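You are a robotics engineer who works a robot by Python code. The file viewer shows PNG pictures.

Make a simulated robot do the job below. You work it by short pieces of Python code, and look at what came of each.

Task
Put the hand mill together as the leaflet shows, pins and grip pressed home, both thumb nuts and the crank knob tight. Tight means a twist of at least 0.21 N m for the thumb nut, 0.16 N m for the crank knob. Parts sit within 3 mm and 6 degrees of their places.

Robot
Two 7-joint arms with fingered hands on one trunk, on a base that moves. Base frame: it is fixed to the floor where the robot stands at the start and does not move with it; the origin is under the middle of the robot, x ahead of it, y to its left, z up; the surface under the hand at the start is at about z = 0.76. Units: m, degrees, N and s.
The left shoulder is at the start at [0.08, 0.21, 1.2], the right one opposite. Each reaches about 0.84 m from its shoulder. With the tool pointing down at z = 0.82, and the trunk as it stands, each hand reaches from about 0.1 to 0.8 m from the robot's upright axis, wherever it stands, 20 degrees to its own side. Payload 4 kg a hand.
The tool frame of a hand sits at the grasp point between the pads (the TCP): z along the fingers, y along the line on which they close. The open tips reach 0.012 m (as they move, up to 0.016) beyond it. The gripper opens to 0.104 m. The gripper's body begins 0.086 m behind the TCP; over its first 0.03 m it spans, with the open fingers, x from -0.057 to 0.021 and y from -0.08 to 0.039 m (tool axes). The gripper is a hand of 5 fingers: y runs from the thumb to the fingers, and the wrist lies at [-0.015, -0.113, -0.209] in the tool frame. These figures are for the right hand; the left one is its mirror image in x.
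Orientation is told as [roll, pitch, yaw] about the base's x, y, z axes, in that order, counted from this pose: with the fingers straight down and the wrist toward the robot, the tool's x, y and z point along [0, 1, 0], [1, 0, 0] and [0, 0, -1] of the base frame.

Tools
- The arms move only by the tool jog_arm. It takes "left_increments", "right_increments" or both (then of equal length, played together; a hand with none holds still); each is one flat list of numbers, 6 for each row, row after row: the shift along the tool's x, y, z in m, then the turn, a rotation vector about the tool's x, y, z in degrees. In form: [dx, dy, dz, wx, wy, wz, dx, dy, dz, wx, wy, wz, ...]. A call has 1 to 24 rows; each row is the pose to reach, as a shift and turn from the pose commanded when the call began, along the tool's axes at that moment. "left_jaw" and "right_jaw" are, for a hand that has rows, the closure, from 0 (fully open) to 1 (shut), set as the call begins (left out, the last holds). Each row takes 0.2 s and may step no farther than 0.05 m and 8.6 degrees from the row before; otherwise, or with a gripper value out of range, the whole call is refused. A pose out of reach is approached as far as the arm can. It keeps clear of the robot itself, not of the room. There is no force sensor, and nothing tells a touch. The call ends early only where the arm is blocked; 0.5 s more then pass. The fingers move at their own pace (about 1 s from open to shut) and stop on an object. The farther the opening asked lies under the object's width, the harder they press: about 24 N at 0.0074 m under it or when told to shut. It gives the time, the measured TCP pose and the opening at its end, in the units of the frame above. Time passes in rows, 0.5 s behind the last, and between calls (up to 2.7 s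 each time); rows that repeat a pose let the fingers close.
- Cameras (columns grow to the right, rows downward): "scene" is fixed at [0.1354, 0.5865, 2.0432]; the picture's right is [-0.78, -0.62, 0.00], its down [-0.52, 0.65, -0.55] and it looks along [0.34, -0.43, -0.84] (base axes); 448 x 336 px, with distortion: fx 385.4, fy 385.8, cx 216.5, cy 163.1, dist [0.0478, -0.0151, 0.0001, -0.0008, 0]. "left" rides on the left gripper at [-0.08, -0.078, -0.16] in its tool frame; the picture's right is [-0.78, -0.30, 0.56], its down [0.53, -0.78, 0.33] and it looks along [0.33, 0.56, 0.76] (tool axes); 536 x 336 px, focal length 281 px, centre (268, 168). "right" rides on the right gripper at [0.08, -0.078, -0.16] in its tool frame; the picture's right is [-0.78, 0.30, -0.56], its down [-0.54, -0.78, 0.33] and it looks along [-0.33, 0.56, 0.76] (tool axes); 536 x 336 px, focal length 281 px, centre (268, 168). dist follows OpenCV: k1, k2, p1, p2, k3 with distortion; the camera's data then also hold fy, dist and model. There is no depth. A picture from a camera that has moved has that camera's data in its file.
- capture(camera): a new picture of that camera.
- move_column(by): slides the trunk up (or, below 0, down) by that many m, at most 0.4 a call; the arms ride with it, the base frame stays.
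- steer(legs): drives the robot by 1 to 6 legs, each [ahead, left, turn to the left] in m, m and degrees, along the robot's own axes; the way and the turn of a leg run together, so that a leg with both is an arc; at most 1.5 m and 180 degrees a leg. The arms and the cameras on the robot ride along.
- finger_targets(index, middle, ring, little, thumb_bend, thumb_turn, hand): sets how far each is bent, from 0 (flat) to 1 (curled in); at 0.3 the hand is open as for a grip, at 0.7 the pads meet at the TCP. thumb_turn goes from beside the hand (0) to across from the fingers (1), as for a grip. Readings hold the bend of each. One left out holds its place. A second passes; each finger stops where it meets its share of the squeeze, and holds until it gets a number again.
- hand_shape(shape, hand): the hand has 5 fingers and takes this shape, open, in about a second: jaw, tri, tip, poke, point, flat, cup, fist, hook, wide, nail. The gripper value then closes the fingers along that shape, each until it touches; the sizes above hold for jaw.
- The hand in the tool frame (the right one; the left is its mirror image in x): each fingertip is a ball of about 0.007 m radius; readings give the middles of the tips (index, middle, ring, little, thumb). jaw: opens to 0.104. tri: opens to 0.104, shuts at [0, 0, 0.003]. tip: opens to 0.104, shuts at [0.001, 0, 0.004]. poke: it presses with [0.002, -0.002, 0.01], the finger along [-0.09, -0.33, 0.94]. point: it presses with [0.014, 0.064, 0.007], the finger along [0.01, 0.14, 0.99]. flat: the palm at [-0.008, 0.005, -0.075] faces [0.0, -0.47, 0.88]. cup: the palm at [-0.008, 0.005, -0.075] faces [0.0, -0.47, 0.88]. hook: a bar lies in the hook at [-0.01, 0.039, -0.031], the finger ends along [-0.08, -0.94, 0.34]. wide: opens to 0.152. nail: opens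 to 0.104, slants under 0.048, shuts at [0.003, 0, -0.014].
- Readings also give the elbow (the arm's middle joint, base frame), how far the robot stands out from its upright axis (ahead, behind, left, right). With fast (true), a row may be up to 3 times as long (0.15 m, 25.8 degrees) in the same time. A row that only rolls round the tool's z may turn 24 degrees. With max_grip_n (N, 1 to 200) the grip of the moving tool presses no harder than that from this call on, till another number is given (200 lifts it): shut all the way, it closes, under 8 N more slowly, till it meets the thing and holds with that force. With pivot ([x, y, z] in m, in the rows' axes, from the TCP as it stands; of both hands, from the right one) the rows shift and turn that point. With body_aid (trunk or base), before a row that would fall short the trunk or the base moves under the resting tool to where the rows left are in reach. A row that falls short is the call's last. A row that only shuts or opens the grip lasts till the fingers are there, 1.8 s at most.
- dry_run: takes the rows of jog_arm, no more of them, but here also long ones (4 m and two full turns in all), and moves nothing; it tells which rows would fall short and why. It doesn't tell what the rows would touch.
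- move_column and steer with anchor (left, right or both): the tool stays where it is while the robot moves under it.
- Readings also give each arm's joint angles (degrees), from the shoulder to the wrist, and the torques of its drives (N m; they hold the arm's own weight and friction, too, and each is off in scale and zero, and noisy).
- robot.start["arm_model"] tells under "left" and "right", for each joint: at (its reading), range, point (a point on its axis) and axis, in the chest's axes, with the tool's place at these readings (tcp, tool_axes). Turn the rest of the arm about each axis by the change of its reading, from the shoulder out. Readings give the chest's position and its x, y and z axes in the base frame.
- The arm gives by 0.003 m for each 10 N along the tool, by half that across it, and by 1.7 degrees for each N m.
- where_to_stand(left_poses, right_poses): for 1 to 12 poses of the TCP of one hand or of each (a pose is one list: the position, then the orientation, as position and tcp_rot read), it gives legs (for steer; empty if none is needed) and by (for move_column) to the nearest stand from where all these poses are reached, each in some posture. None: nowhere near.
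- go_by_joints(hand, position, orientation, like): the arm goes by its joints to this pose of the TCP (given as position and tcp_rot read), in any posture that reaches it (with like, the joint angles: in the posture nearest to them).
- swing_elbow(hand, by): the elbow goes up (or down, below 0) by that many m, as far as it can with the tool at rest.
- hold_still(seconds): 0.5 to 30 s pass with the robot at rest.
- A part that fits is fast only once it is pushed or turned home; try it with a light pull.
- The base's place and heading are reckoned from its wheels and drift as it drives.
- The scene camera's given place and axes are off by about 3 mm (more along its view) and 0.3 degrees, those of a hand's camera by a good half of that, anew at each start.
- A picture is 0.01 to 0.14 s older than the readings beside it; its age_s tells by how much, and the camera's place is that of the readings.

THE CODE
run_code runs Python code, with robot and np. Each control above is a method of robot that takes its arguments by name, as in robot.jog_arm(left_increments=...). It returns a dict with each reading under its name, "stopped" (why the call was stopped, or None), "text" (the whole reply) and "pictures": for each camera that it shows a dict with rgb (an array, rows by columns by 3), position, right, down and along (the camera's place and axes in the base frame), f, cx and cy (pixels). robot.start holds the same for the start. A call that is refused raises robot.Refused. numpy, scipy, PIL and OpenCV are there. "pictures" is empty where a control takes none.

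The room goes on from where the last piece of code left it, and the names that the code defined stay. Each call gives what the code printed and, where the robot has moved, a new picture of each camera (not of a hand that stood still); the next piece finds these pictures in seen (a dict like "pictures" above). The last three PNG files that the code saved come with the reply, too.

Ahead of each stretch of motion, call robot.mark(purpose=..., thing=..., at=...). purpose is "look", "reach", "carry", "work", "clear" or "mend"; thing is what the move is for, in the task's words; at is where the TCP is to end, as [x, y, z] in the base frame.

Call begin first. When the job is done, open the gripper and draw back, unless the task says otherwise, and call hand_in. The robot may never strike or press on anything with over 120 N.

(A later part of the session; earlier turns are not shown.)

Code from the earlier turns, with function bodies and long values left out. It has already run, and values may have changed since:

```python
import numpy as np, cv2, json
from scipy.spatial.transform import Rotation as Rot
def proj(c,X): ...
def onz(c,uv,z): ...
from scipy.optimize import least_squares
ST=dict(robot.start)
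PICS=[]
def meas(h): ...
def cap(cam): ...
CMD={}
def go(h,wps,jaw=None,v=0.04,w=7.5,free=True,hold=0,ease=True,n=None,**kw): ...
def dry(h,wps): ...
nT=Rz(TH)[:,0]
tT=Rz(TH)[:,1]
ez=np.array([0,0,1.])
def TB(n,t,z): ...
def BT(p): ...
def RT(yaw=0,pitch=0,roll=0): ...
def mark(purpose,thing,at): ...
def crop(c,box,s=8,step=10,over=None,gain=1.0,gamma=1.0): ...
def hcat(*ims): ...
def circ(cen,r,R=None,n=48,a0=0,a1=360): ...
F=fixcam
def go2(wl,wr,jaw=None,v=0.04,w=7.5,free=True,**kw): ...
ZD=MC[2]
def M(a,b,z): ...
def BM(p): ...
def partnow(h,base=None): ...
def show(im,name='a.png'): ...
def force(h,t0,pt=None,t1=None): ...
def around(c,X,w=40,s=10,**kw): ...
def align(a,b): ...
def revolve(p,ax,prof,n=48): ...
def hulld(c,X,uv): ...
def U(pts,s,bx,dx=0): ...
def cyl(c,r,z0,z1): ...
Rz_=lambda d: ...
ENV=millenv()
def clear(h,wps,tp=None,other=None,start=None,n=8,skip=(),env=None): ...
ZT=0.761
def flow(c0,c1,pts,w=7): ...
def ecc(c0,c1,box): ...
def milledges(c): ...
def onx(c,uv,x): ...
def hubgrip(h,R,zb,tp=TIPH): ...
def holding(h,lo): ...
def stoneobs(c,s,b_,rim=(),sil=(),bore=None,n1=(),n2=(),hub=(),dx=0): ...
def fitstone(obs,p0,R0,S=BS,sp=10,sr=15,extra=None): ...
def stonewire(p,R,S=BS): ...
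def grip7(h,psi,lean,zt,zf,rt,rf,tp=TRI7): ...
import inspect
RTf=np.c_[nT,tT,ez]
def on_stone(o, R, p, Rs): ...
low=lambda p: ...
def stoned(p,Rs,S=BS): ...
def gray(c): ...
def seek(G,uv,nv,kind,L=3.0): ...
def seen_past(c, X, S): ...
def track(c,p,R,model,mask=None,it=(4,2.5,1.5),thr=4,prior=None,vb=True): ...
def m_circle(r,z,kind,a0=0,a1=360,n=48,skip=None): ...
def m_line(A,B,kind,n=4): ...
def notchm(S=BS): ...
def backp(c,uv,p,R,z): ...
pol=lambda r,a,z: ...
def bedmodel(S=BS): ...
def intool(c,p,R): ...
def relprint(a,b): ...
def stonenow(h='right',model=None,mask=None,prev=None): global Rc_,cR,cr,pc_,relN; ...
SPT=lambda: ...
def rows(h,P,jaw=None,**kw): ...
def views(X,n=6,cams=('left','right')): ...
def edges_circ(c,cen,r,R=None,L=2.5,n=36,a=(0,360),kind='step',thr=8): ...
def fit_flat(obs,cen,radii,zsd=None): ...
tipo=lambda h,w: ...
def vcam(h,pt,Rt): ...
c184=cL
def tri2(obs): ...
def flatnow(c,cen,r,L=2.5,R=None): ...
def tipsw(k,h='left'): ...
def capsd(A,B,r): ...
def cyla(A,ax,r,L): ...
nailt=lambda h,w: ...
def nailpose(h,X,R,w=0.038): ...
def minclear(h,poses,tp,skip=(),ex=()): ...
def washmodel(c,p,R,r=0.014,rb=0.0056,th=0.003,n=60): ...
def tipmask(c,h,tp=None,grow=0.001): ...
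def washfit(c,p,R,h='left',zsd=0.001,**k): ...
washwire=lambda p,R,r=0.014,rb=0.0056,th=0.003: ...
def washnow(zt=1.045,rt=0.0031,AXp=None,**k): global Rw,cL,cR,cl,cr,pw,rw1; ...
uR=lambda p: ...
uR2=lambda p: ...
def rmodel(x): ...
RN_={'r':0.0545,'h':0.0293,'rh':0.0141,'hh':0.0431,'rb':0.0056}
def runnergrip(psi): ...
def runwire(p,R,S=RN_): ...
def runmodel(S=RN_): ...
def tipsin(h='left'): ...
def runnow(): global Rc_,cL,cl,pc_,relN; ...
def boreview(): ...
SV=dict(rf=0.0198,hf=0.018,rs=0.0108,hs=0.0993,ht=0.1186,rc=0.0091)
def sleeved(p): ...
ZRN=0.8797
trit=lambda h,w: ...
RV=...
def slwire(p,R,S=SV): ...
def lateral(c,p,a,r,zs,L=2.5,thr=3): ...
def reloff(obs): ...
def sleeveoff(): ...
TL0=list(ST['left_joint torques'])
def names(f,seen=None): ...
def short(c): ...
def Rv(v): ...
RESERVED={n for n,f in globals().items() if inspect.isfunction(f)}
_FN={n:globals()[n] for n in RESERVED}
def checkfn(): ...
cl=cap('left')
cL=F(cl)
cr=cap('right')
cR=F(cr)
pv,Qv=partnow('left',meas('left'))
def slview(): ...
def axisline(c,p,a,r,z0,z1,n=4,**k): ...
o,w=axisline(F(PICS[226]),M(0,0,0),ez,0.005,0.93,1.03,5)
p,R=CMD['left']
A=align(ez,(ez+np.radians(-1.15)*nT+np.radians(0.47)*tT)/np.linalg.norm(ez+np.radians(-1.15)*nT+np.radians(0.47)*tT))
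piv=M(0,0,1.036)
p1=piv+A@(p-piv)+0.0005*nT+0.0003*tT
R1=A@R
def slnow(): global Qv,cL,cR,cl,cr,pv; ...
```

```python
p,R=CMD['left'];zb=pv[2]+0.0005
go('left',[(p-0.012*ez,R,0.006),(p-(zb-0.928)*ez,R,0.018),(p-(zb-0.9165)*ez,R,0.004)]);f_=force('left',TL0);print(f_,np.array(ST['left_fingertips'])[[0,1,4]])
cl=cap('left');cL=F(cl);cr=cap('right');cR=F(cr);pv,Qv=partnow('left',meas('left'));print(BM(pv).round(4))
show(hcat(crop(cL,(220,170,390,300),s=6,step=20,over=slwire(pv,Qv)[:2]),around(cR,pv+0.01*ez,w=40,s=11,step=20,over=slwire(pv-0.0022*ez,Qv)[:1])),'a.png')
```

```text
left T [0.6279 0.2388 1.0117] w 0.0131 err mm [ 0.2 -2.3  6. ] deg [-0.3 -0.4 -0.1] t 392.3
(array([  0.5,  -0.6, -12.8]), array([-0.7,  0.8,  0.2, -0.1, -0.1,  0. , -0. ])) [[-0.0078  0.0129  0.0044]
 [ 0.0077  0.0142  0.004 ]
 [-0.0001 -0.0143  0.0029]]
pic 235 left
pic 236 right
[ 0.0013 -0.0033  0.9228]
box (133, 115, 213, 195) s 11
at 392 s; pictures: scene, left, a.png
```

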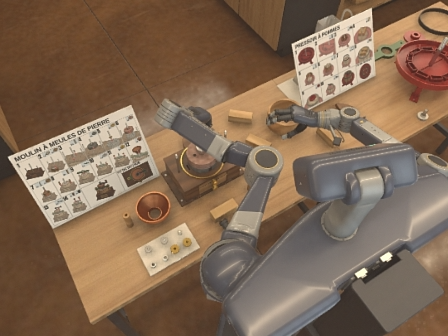

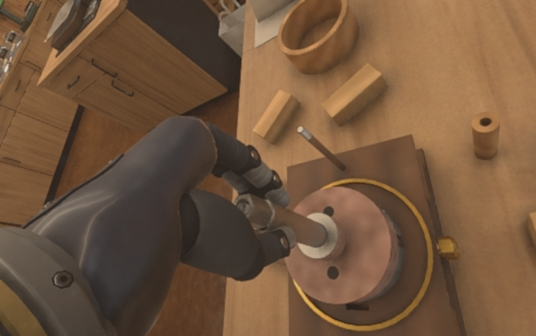

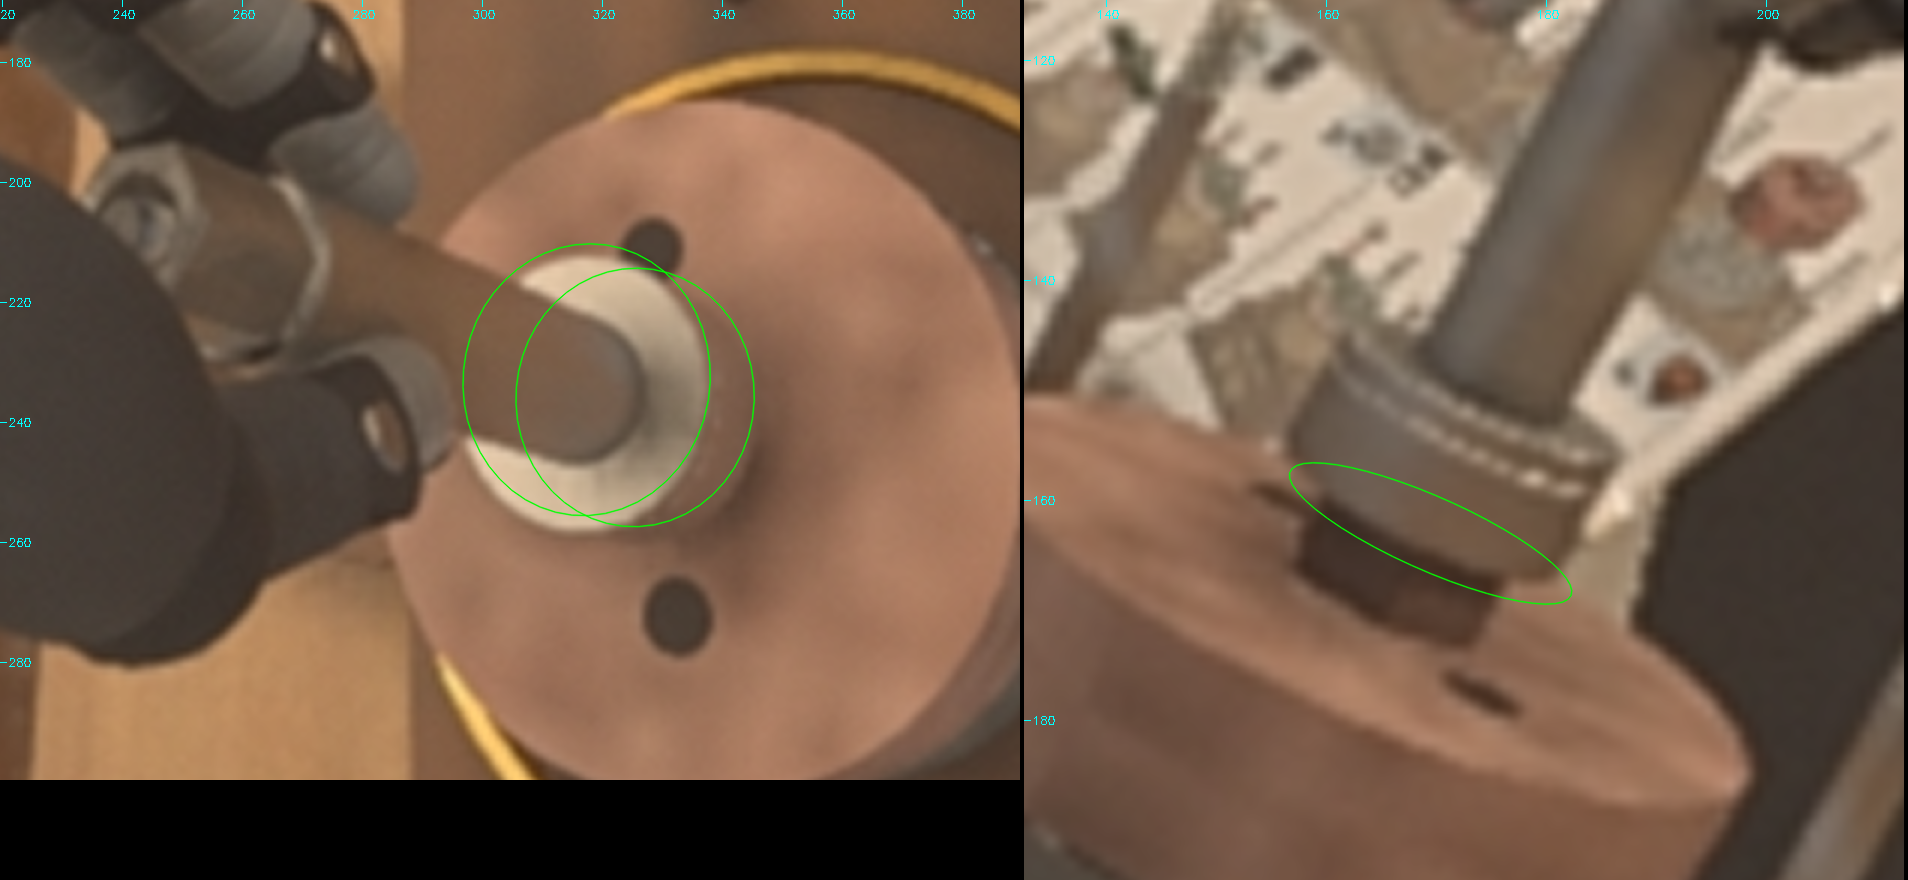

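```python
c233=F(PICS[233]);print(np.degrees(np.arctan2(*BT(Qv[:,0])[[1,0]])))
H=[]
for uv in U([(652,248),(677,616)],6,(220,170)):
    e_=edges_circ(cL,np.ravel(onz(cL,uv,ZRN+RN_['h'])),0.0056,L=2,n=36);P=np.array([np.ravel(onz(cL,u,ZRN+RN_['h'])) for u in e_]);c0_=np.ravel(onz(cL,uv,ZRN+RN_['h']))
    s=least_squares(lambda x:np.linalg.norm((P-c0_)[:,:2]*1000-x,axis=1)-5.6,[0,0],loss='cauchy',f_scale=0.2);H.append(c0_+np.r_[s.x*1e-3,0])
d_=BT(H[0]-H[1]);print('holes',np.degrees(np.arctan2(d_[1],d_[0])))
show(hcat(crop(c233,(228,186,282,238),s=17,step=10,gamma=0.6),crop(cL,(228,186,282,238),s=17,step=10,gamma=0.6)),'a.png')
```

```text
-29.713868257348704
holes -89.31301172757627
at 392 s; pictures: a.png
```

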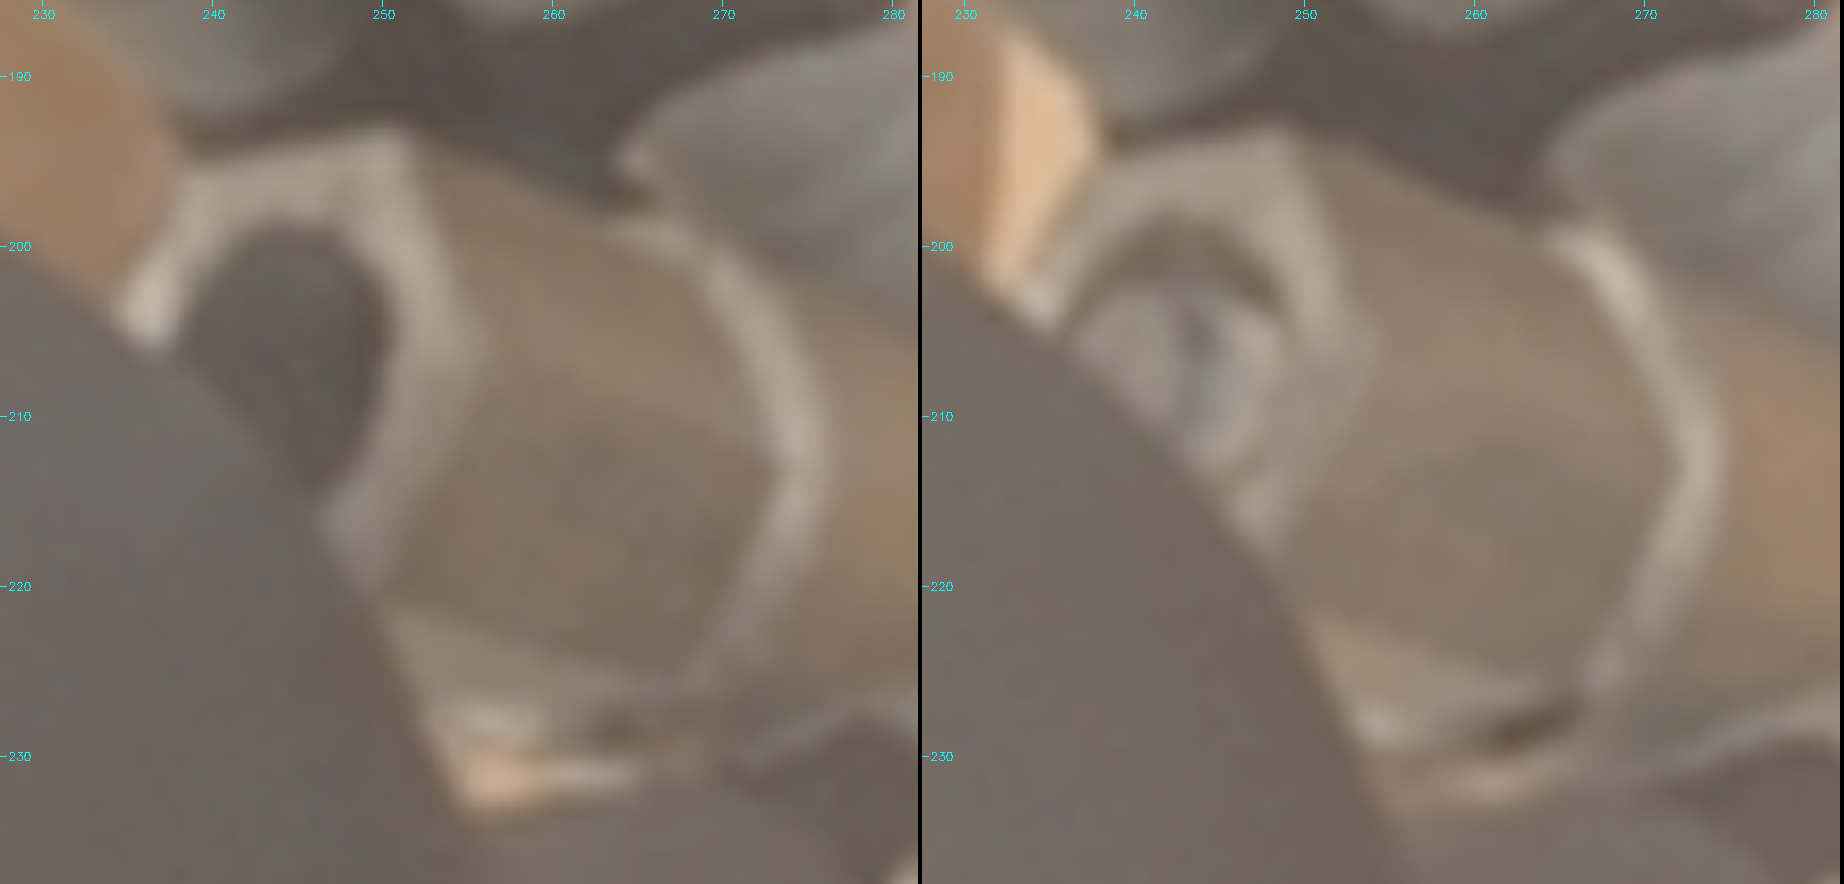

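```python
def hexfit(c,pts,ks,zs,cen0,a0,rc=0.0096):
    def f(x):
        V=np.array([cen0+np.array([x[0],x[1],0])*1e-3+RTf@pol(rc,x[2]+60*k,z) for k,z in zip(ks,zs)]);return (proj(c,V)-pts).ravel()
    best=min([least_squares(f,[0,0,a0+60*j]) for j in range(6)],key=lambda s:s.cost);print(best.x.round(2),'flat',((best.x[2]-30)%60-60).round(1),best.fun.round(1));return best.x
hexfit(c233,U([(190,165),(408,128),(492,335),(383,603),(780,470),(695,685)],17,(228,186)),[0,-1,-2,-3,-2,-3],[0,0,0,0,-0.0205,-0.0205],M(0,0,1.0105+0.12),0)
hexfit(cL,U([(1105,160),(1290,130),(1382,345),(1295,610),(1682,470),(1590,690)],17,(228,186),922),[0,-1,-2,-3,-2,-3],[0,0,0,0,-0.0205,-0.0205],M(0,0,0.923+0.12),0)
```

```text
[  0.01   0.19 -61.02] flat -31.0 [ 0.1  0.1 -0.8  0.2 -0.3  0.3 -1.1 -0.9  1.9 -0.2  0.3  0.5]
[  0.    -1.12 298.58] flat -31.4 [-0.7  0.5  0.2  0.2  0.1 -0.1 -2.1 -1.1  1.8  0.   0.6  0.5]
at 392 s; pictures: none, as the robot has not moved
```

```python
mark('work','drive sleeve',M(0,0,0.998))
p,R=CMD['left'];ax=p*[1,1,0]+(R@[0,-0.001,0])*[1,1,0];zb0=p[2]
tw=lambda a,dz:(ax+Rz_(a)@(p-ax)+dz*ez,Rz_(a)@R)
rows('left',[tw(0,0.003),tw(1.5,0.005),tw(3,0.005),tw(4.5,0.0045),tw(6,0.004),tw(7.5,0.0035),tw(5,0.003),tw(3,0.002)])
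f_=force('left',TL0);print(f_)
cl=cap('left');cL=F(cl);cr=cap('right');cR=F(cr);pv,Qv=partnow('left',meas('left'));print(BM(pv).round(4))
show(hcat(crop(cL,(220,170,390,300),s=6,step=20),around(cR,M(0,0,0.93),w=40,s=11,step=20)),'a.png')
```

```text
left T [0.6287 0.2414 1.0066] w 0.0125 err [ 0.9  0.4 -1.6] stopped None t 394.4
(array([-0.3,  1.1,  0.3]), array([-0.7,  1.2,  0.4, -0.3, -0.2,  0.1,  0.1]))
pic 237 left
pic 238 right
[0.0017 0.0002 0.9177]
box (130, 115, 210, 195) s 11
at 394 s; pictures: scene, left, a.png
```

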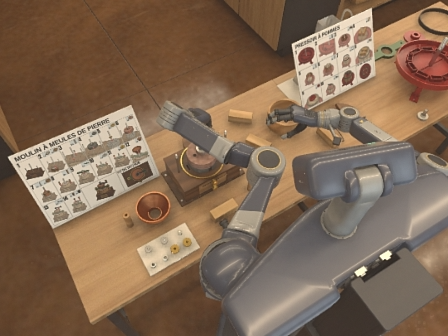

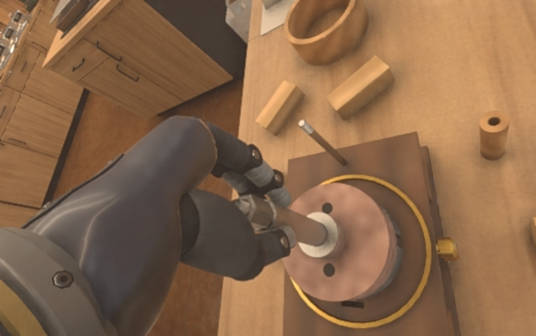

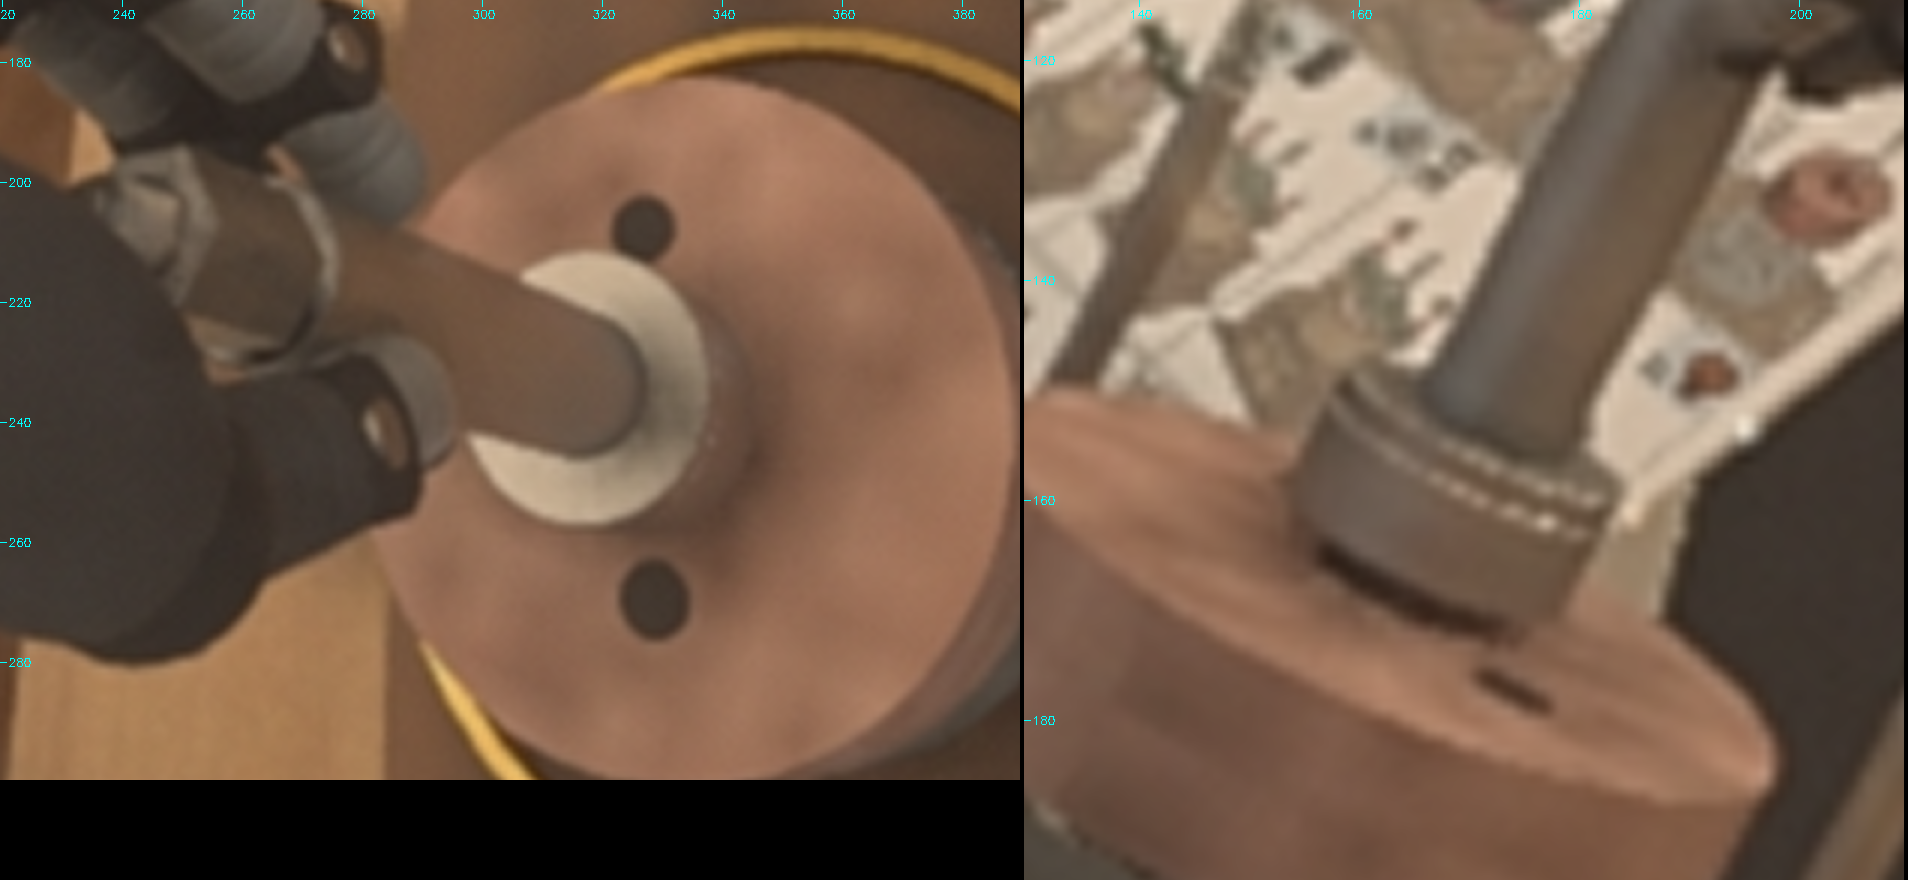

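```python
p,R=CMD['left'];go('left',[(p-0.012*ez,R)],v=0.005);print(force('left',TL0))
cr=cap('right');cR=F(cr);pv,Qv=partnow('left',meas('left'));print(BM(pv).round(4))
show(around(cR,M(0,0,0.93),w=40,s=11,step=20),'a.png')
c167=F(PICS[167]);c168=F(PICS[168]);c217=F(PICS[217])
def tunmodel(c,p,R,S,n=72):
    v=R.T@(np.asarray(c['position'])-p);m=m_circle(S['ro'],S['h'],'step',n=n)+m_circle(S['ri'],S['h'],'step',n=n)
    for X,t,k in m_circle(S['ro'],0,'step',n=n):
        if (v-X)[:2]@X[:2]>0.25*S['ro']*np.linalg.norm((v-X)[:2]): m.append((X,t,k))
    return m
TN=dict(ro=0.0745,ri=0.064,h=0.07)
pT=TB(0.675,-0.175,ZT);tunwire=lambda p,R=np.eye(3),S=TN:[circ(p+S['h']*R[:,2],S['ro'],R),circ(p+S['h']*R[:,2],S['ri'],R),circ(p,S['ro'],R),circ(p,S['ri'],R)]
show(hcat(crop(c167,(165,30,320,185),s=5,step=20,over=tunwire(pT)),crop(c217,(360,15,485,135),s=6,step=20,over=tunwire(pT))),'b.png')
```

```text
left T [0.6277 0.242  1.0008] w 0.0126 err mm [-0.1  1.   4.6] deg [ 0.1 -0.4  0. ] t 395.4
(array([ 0.2,  0.8, -6.2]), array([-0.5,  1.1,  0.6, -0.1, -0.1,  0. , -0. ]))
pic 239 right
[0.0013 0.0006 0.9119]
box (130, 115, 210, 195) s 11
at 395 s; pictures: scene, left, a.png, b.png
```

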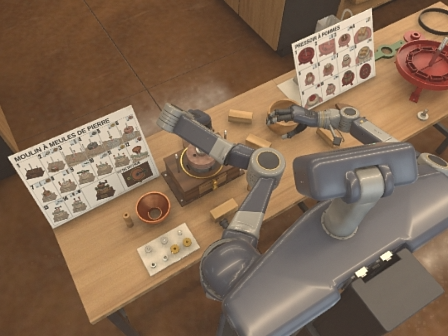

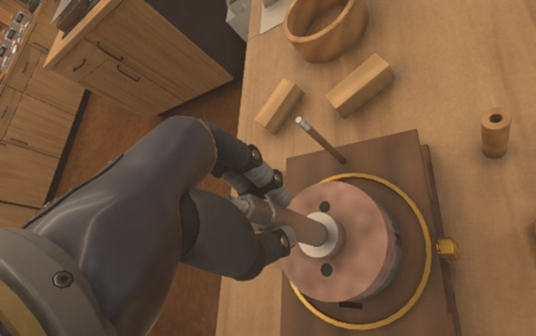

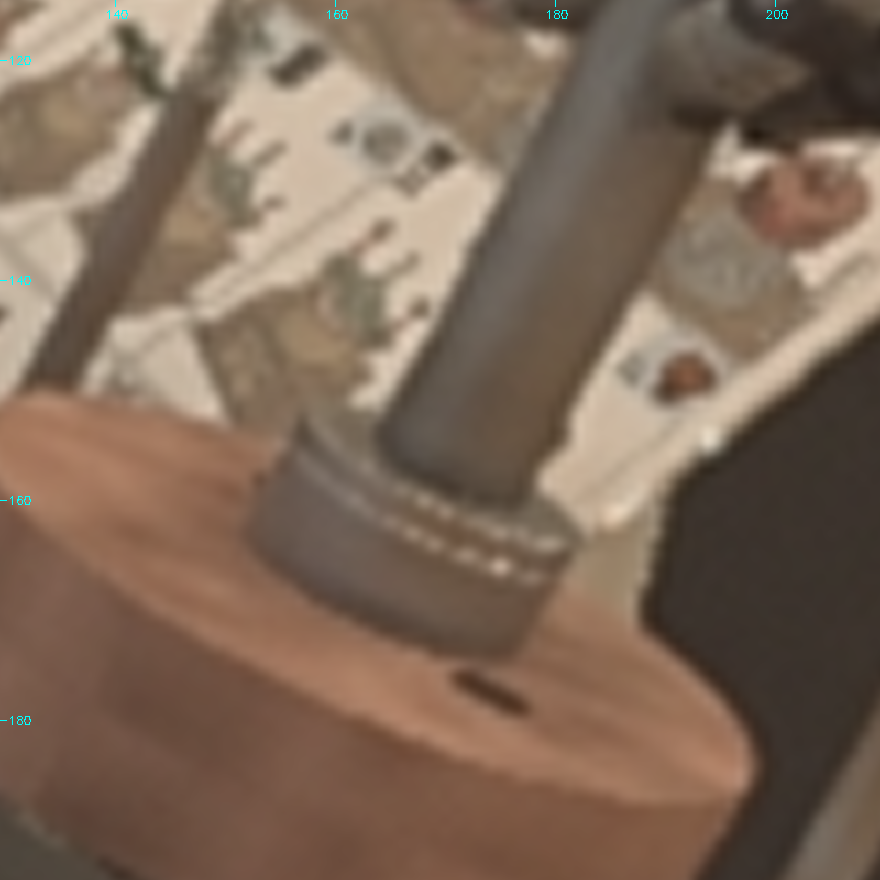

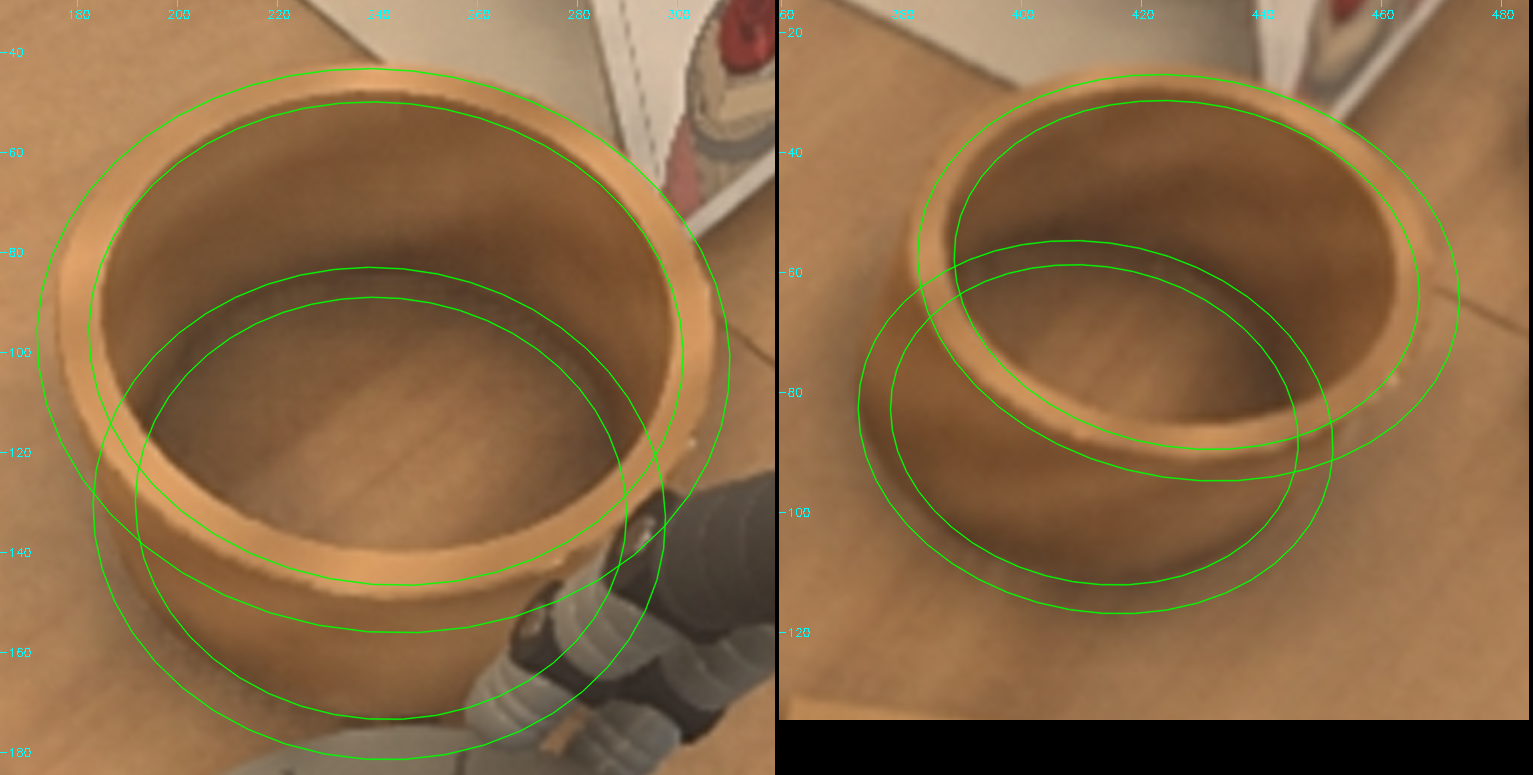

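```python
b1=(165,30);b2=(360,15)
o1=dict(c=c167,i=U([(101,300),(130,200),(230,120),(380,92),(540,130),(640,220),(673,330),(630,450),(520,528),(390,551),(250,515),(150,425)],5,b1),o=U([(57,300),(715,330),(380,62),(390,599),(200,540),(90,420),(620,160)],5,b1),b=U([(125,550),(200,650),(300,705),(400,722)],5,b1))
o2=dict(c=c217,i=U([(947,240),(990,150),(1080,100),(1170,90),(1290,125),(1375,200),(1395,275),(1340,380),(1210,424),(1080,395),(985,325)],6,b2,779),o=U([(912,250),(1435,280),(1210,457),(1060,425),(1150,64)],6,b2,779),b=U([(868,410),(920,505),(1020,570),(1130,585),(1240,550)],6,b2,779))
def f(x):
    p=TB(x[0],x[1],ZT);r=[]
    for k,o in enumerate((o1,o2)):
        q=p+np.r_[x[5+2*k:7+2*k]*1e-3,0];c=o['c'];r+=[hulld(c,circ(q+x[4]*ez,x[3],n=96),o['i']),hulld(c,circ(q+x[4]*ez,x[2],n=96),o['o']),hulld(c,revolve(q,ez,[(x[2],0),(x[2],x[4])],n=96),o['b'])]
    return np.concatenate(r+[x[5:]/4])
s=least_squares(f,[0.675,-0.175,0.0745,0.064,0.07,0,0,0,0],x_scale=[1e-3]*5+[1]*4);print(s.x.round(4),s.fun.round(1))
TN.update(ro=s.x[2],ri=s.x[3],h=s.x[4]);pT=TB(s.x[0],s.x[1],ZT)
c235=F(PICS[237]);ring=M(0,0,ZD+0.004)
for r0 in (0.0755,0.080):
    e_=edges_circ(c235,ring,r0,L=3,n=72,thr=12);P=np.array([np.ravel(onz(c235,u,ring[2])) for u in e_])-ring
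    s2=least_squares(lambda x:np.linalg.norm(P[:,:2]*1000-x[:2],axis=1)-x[2],[0,0,r0*1000],loss='cauchy',f_scale=0.3);print(s2.x.round(1),len(P))
show(crop(c235,(280,160,450,336),s=6,step=20,over=[circ(ring,0.0755),circ(ring,0.08)]),'a.png')
```

```text
[ 0.681  -0.1814  0.0722  0.0626  0.0667 -0.2538  0.3355  0.2538 -0.3356] [ 0.6  1.5  0.6 -0.3  0.4  0.4  0.  -0.1 -0.2  0.3  0.  -1.3  0.2  0.1
 -0.2  1.5  0.5 -0.9 -1.6 -0.9 -0.8 -0.1  0.7  0.5 -0.2 -0.2  0.1 -0.2
 -0.1 -0.6 -0.3 -0.1 -1.  -0.7  0.9  0.1  0.6  0.3  0.4 -0.9 -0.6  0.4
  0.6  0.2 -0.1  0.1  0.1 -0.1]
[ 2.3 -0.9 76.1] 56
[ 2.6 -1.1 80.5] 51
at 395 s; pictures: a.png
```

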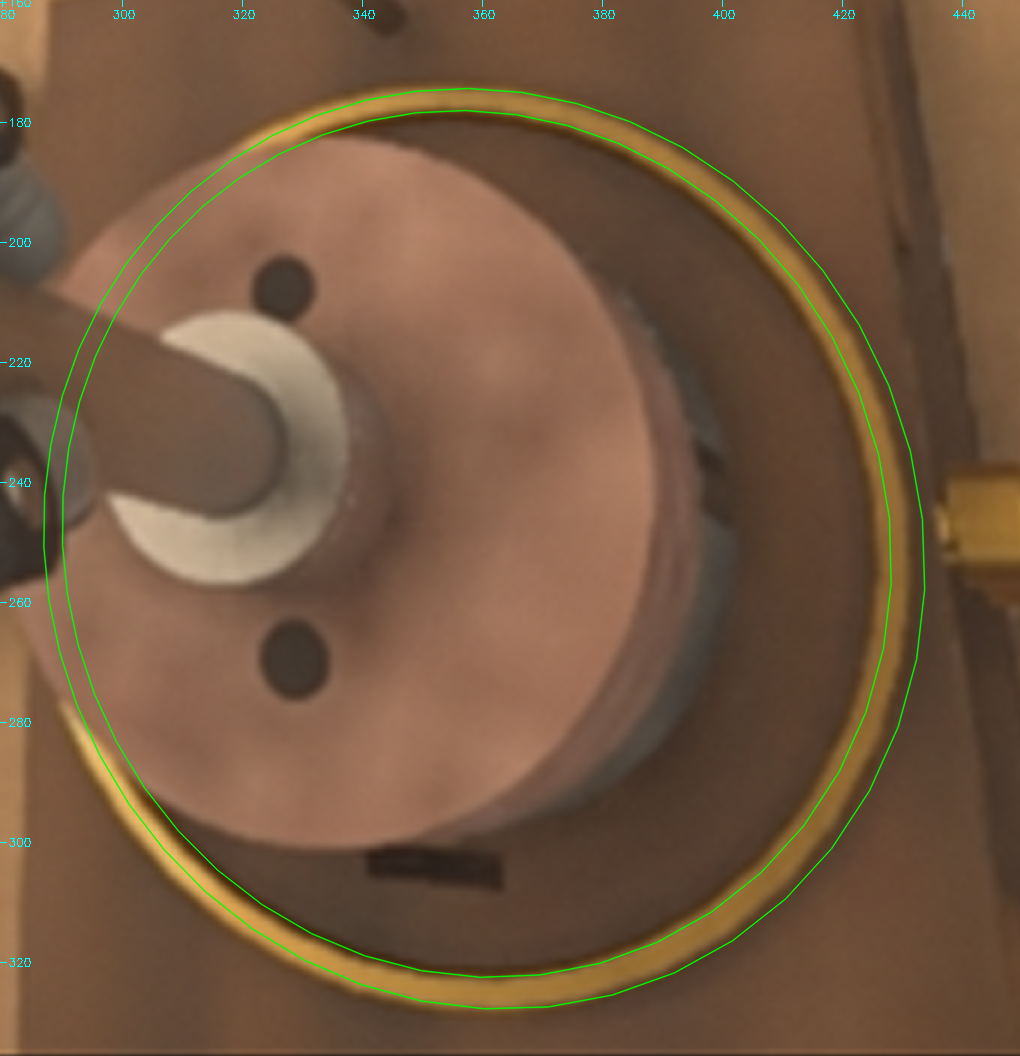

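```python
PO=dict(r=0.011,h=0.077,rb=0.0046)
postwire=lambda p,R=np.eye(3),S=PO:[circ(p+S['h']*R[:,2],S['r'],R),circ(p+S['h']*R[:,2],S['rb'],R),circ(p,S['r'],R)]
pPL=TB(0.576,0.571,ZT);pPR=TB(0.479,0.120,ZT)
show(hcat(*[around(F(PICS[k]),pPL+0.05*ez,w=50,s=5,over=postwire(pPL)) for k in (213,184,228)]),'a.png')
show(hcat(*[around(F(PICS[k]),pPR+0.05*ez,w=50,s=5,over=postwire(pPR)) for k in (221,237,226)]),'b.png')
```

```text
box (382, 115, 482, 215) s 5
box (210, 4, 310, 104) s 5
box (209, 20, 309, 120) s 5
box (436, 215, 536, 315) s 5
box (446, 82, 546, 182) s 5
box (-25, 243, 74, 343) s 5
at 395 s; pictures: a.png, b.png
```

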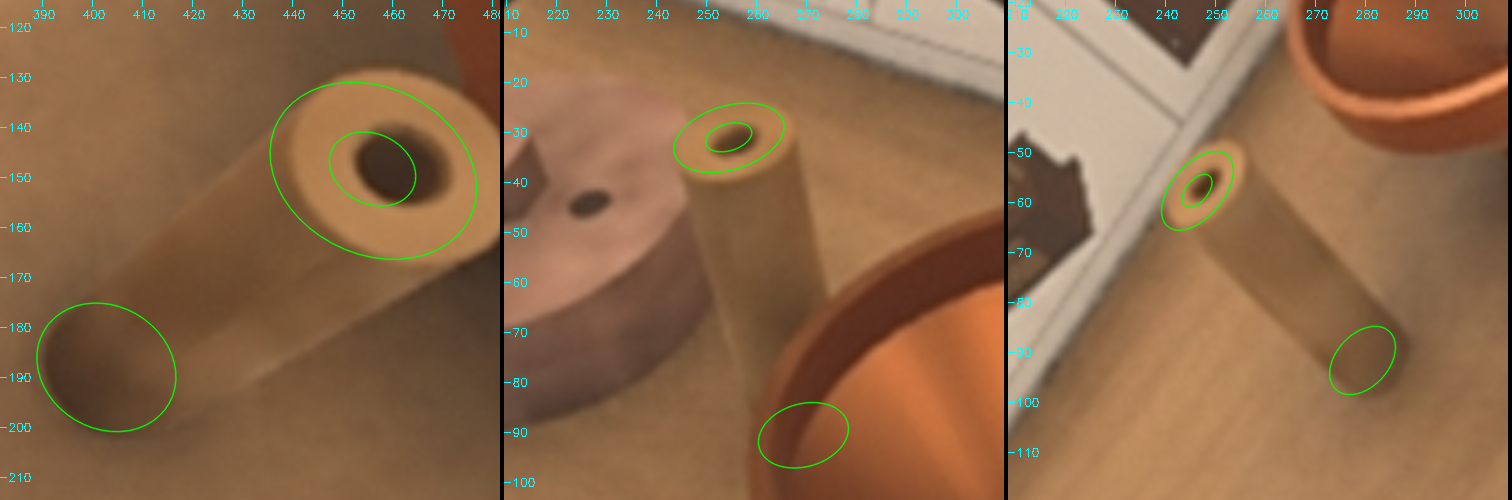

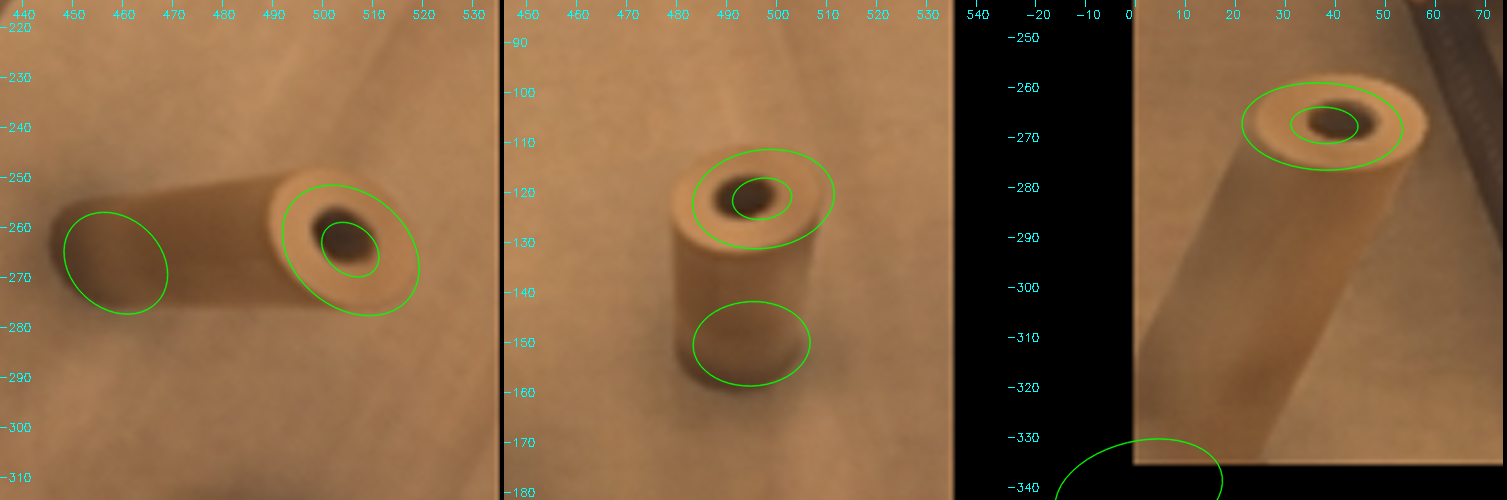

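```python
XL,r_=tri2([(F(PICS[213]),U([(402,166)],5,(382,115))[0]),(c184,U([(736,141)],5,(210,4),504)[0]),(F(PICS[228]),U([(1206,186)],5,(209,20),1008)[0])]);print(BT(XL),r_)
XR,r_=tri2([(F(PICS[221]),U([(343,235)],5,(436,215))[0]),(F(PICS[237]),U([(744,197)],5,(446,82),504)[0]),(F(PICS[226]),U([(1341,121)],5,(-25,243),1008)[0])]);print(BT(XR),r_)
PO.update(r=0.0119,h=0.078,rb=0.0048);pPL=XL*[1,1,0]+ZT*ez;pPR=XR*[1,1,0]+ZT*ez
ENV['postL']=cyl(pPL,0.012,0.76,0.839);ENV['postR']=cyl(pPR,0.012,0.76,0.839);ENV['sleeve']=sleeved(M(0,0,0.9105))
def tund(p):
    def f(P):
        a=np.abs(np.linalg.norm(P[:,:2]-p[:2],axis=1)-(TN['ro']+TN['ri'])/2)-(TN['ro']-TN['ri'])/2;b=np.maximum(p[2]-P[:,2],P[:,2]-p[2]-TN['h'])
        return np.hypot(np.maximum(a,0),np.maximum(b,0))+np.minimum(np.maximum(a,b),0)
    return f
ENV['tun']=tund(pT)
def tungrip(psi,pit=-14,depth=0.0075):
    R=RT(psi,pit);u=Rz_(psi)@nT;tp=trit('right',0.005);fin=(tp[0]+tp[1])/2
    return -(TN['ri']-0.0052)*u+(TN['h']-depth)*ez-R@fin,R
oT,RTn=tungrip(5);print(BT(RTn[:,1]),BT(RTn[:,2]),BT(oT),[(oT+RTn@t)[2] for t in trit('right',0.005)[[0,4]]])
pkT=(pT+oT,RTn);preT=(pT+oT+0.028*ez,RTn)
clear('right',[pkT],tp=trit('right',0.03),start=preT)
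wm=[(M(0,0,z)+oT,RTn) for z in (1.056,0.95,0.858)]
clear('right',wm[1:],tp=trit('right',0.005),start=wm[0],skip=('tun',),other=(pPL+0.11*ez,RT(0)))
p,R=CMD['right'];wr=[(TB(0.585,-0.11,0.93),RT(22,-28,4)),preT+(0.02,)]
clear('right',[w[:2] for w in wr],tp=trit('right',0.05));dry('right',[w[:2] for w in wr]+[pkT,(pkT[0]+0.2*ez+0.1*tT,RTn)]+wm)
RPL=RT(-5);oP_=0.064*ez-RPL@[0,0.0008,0.0035]
p,R=CMD['left'];wl=[(p+0.03*ez,R),(p+0.065*ez+0.01*tT,R),(TB(0.585,0.42,1.03),RT(-40)),(pPL+oP_+0.08*ez-0.01*tT,RT(-10)),(pPL+oP_+0.03*ez,RPL,0.02)]
clear('left',[w[:2] for w in wl],tp=trit('left',0.044));dry('left',[w[:2] for w in wl]+[(pPL+oP_,RPL),(pPL+oP_+0.15*ez,RPL),(M(0,0.098,0.995)+oP_,RPL),(M(0,0.098,ZD)+oP_,RPL)])
c=vcam('left',*wl[-1][:2]);print(proj(c,np.array([M(0,0,ZD),M(0,0.098,0.96),M(0,-0.098,0.96)])).round())
```

```text
[0.5748 0.5682 0.8382] [-0.3 -0.1 -0.5  0.5 -0.1 -0.9]
[0.4813 0.1193 0.8389] [-0.1  0.3  0.5 -0.2  0.5  0.2]
[0.9666 0.0846 0.2419] [ 0.241   0.0211 -0.9703] [-0.0678 -0.0057  0.0606] [np.float64(0.05891988865281462), np.float64(0.05543986475760766)]
right {'tun': (9, np.float64(0.5), 51)}
right {'runner': (2, np.float64(2.0), 19), 'sleeve': (23, np.float64(2.0), 25)}
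right {'tun': (21, np.float64(2.0), 51)}
right hand would fall short: row 6, 7 (row 6: the arm would meet the other arm; short by 0.069 m and 0.0 degrees; another posture of the arm reaches the last pose; with body_aid the robot looks for a place from which the rows are in reach)
right fingertips at the last pose, as now bent (base frame): [[0.654, 0.019, 0.923], [0.65, 0.001, 0.923], [0.581, 0.004, 0.967], [0.576, -0.006, 0.973], [0.563, 0.035, 0.901]]
left {'spindle': (2, np.float64(2.12), 19), 'sleeve': (8, np.float64(0.12), 32), 'postL': (17, np.float64(5.0), 19)}
every row is in reach
left fingertips at the last pose, as now bent (base frame): [[0.713, 0.084, 0.915], [0.722, 0.1, 0.915], [0.713, 0.122, 0.985], [0.716, 0.134, 0.99], [0.693, 0.103, 0.916]]
[[  749.  -244.]
 [  611.  -434.]
 [ 2722. -2760.]]
at 395 s; pictures: scene
```

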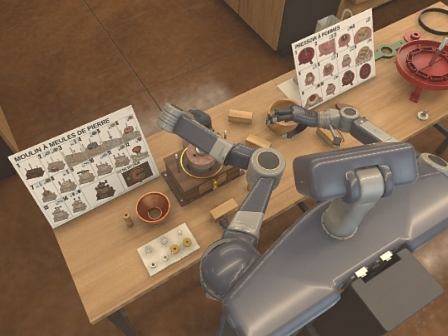

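```python
oT,RTn=tungrip(5,-17);pkT=(pT+oT,RTn);preT=(pT+oT+0.028*ez,RTn)
p,R=CMD['left'];mark('clear','drive sleeve',p+0.075*ez)
rows('left',[(p+0.003*ez,R),(p+0.003*ez,R),(p+0.008*ez,R),(p+0.022*ez,R),(p+0.045*ez,R),(p+0.072*ez,R)],jaw=1-0.046/0.104)
wl=[(TB(0.615,0.30,1.075),RT(-58)),(TB(0.575,0.46,1.0),RT(-30)),(pPL+oP_+0.07*ez-0.006*tT,RT(-9)),(pPL+oP_+0.03*ez,RPL)]
wr=[(TB(0.56,-0.06,0.97),RT(35,-40,7)),(TB(0.59,-0.13,0.93),RT(18,-27,3)),(preT[0]+0.025*ez+0.004*tT,RT(7,-18)),preT]
clear('left',wl,tp=trit('left',0.046))
mark('reach','tun',pkT[0])
go2(wl,wr,jaw={'left':1-0.046/0.104,'right':1-0.034/0.104},v=0.04,w=7)
print(np.array(ST['right_fingertips'])[[0,1,4]],ST['right_width'],ST['left_width'])
cr=cap('right');cR=F(cr);cl=cap('left');cL=F(cl)
show(crop(cR,(130,40,400,280),s=4.5,step=20,over=tunwire(pT)),'a.png')
```

```text
left T [0.6268 0.2409 1.0671] w 0.0453 err [-1.  -0.2 -1.5] stopped None t 397.1
left {'spindle': (16, np.float64(0.38), 19), 'postL': (17, np.float64(4.0), 19), 'sleeve': (29, np.float64(0.25), 19)}
left T [0.5747 0.569  0.8578] w 0.0453 err mm [ 0.8  0.7 -0.7] deg [ 0.1 -0.1 -0.1] t 400.7
right T [ 0.6129 -0.1886  0.8477] w 0.0338 err mm [-0.3 -1.6 -1.3] deg [-0.1  0.1  0.3] t 400.7
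[[ 0.0082  0.0242  0.0039]
 [-0.0091  0.0242  0.0041]
 [-0.0001 -0.025   0.0037]] 0.0338 0.0453
pic 240 right
pic 241 left
at 401 s; pictures: scene, right, left, a.png
```

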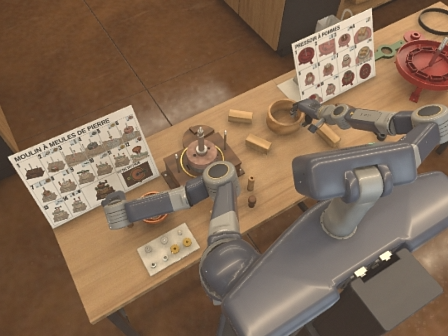

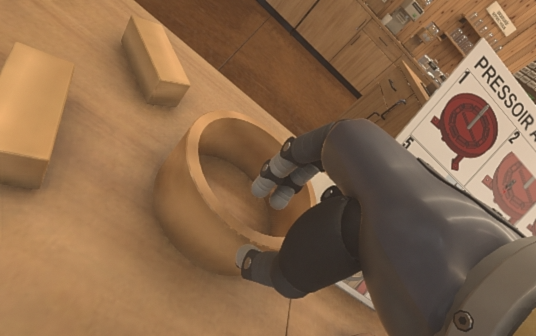

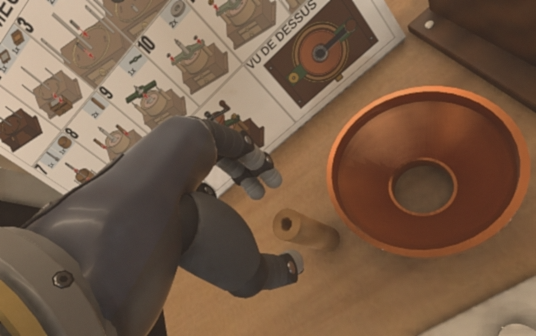

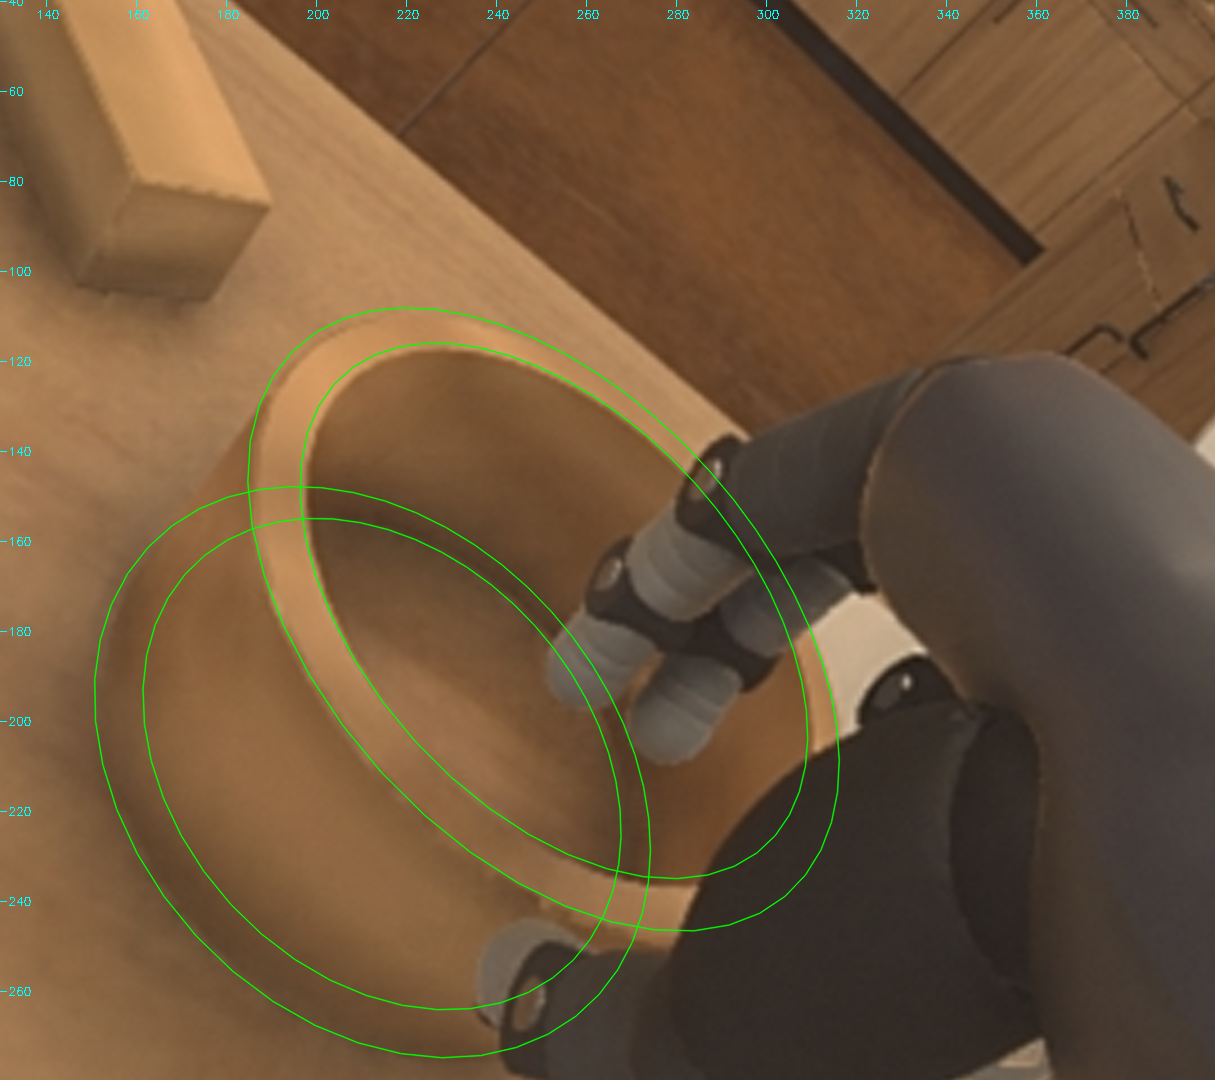

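```python
cams=[cR,c167,c217,F(PICS[224]),F(PICS[168]),F(PICS[161])];top=pT+TN['h']*ez;rr=[TN['ro'],TN['ri']]
for L in (3,2):
    obs=[]
    for c in cams:
        mk=tipmask(c,c['cam'],grow=0.004)
        for j in (0,1):
            e_=edges_circ(c,top,rr[j],L=L,n=72,thr=10);e_=np.array([u for u in e_ if not mk[int(u[1]),int(u[0])]])
            if len(e_)>8: obs.append((c,e_,j))
    ids=[id(c) for c in cams]
    def f(x):
        r=[]
        for c,uv,j in obs:
            k=ids.index(id(c));r.append(hulld(c,circ(top+x[:3]*1e-3+x[5+3*k:8+3*k]*1e-3,rr[j]+x[3+j]*1e-3,n=120),uv)/0.4)
        return np.concatenate(r+[x[5:]/0.25])
    s=least_squares(f,np.zeros(5+3*len(cams)),loss='soft_l1');x=s.x;top=top+x[:3]*1e-3;rr=[rr[0]+x[3]*1e-3,rr[1]+x[4]*1e-3]
    print(BT(top).round(4),np.round(rr,4),x[5:].round(1))
topR=top+x[5:8]*1e-3;TN.update(ro=rr[0],ri=rr[1],h=top[2]-ZT);pT=topR-TN['h']*ez;print(TN,BT(pT))
show(crop(cR,(130,90,340,290),s=5.5,step=20,gamma=0.7,over=tunwire(pT)[:3]),'a.png')
```

```text
[ 0.6828 -0.1828  0.8249] [0.0731 0.0635] [ 0.1 -1.3  0.4 -0.2  0.3 -0.5  0.  -0.1  0.8  0.5 -0.1  0.1  0.1  0.1
 -1.2 -0.2  0.2 -0.1]
[ 0.6829 -0.183   0.8248] [0.0733 0.0635] [ 0.1 -1.1  0.3 -0.1  0.3 -0.7 -0.  -0.3  0.6  0.3 -0.1  0.2  0.1  0.3
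 -1.4 -0.5  0.2 -0.1]
{'ro': np.float64(0.07330032206957637), 'ri': np.float64(0.06354565973738724), 'h': np.float64(0.06382886567776458)} [ 0.6834 -0.184   0.7613]
at 401 s; pictures: a.png
```

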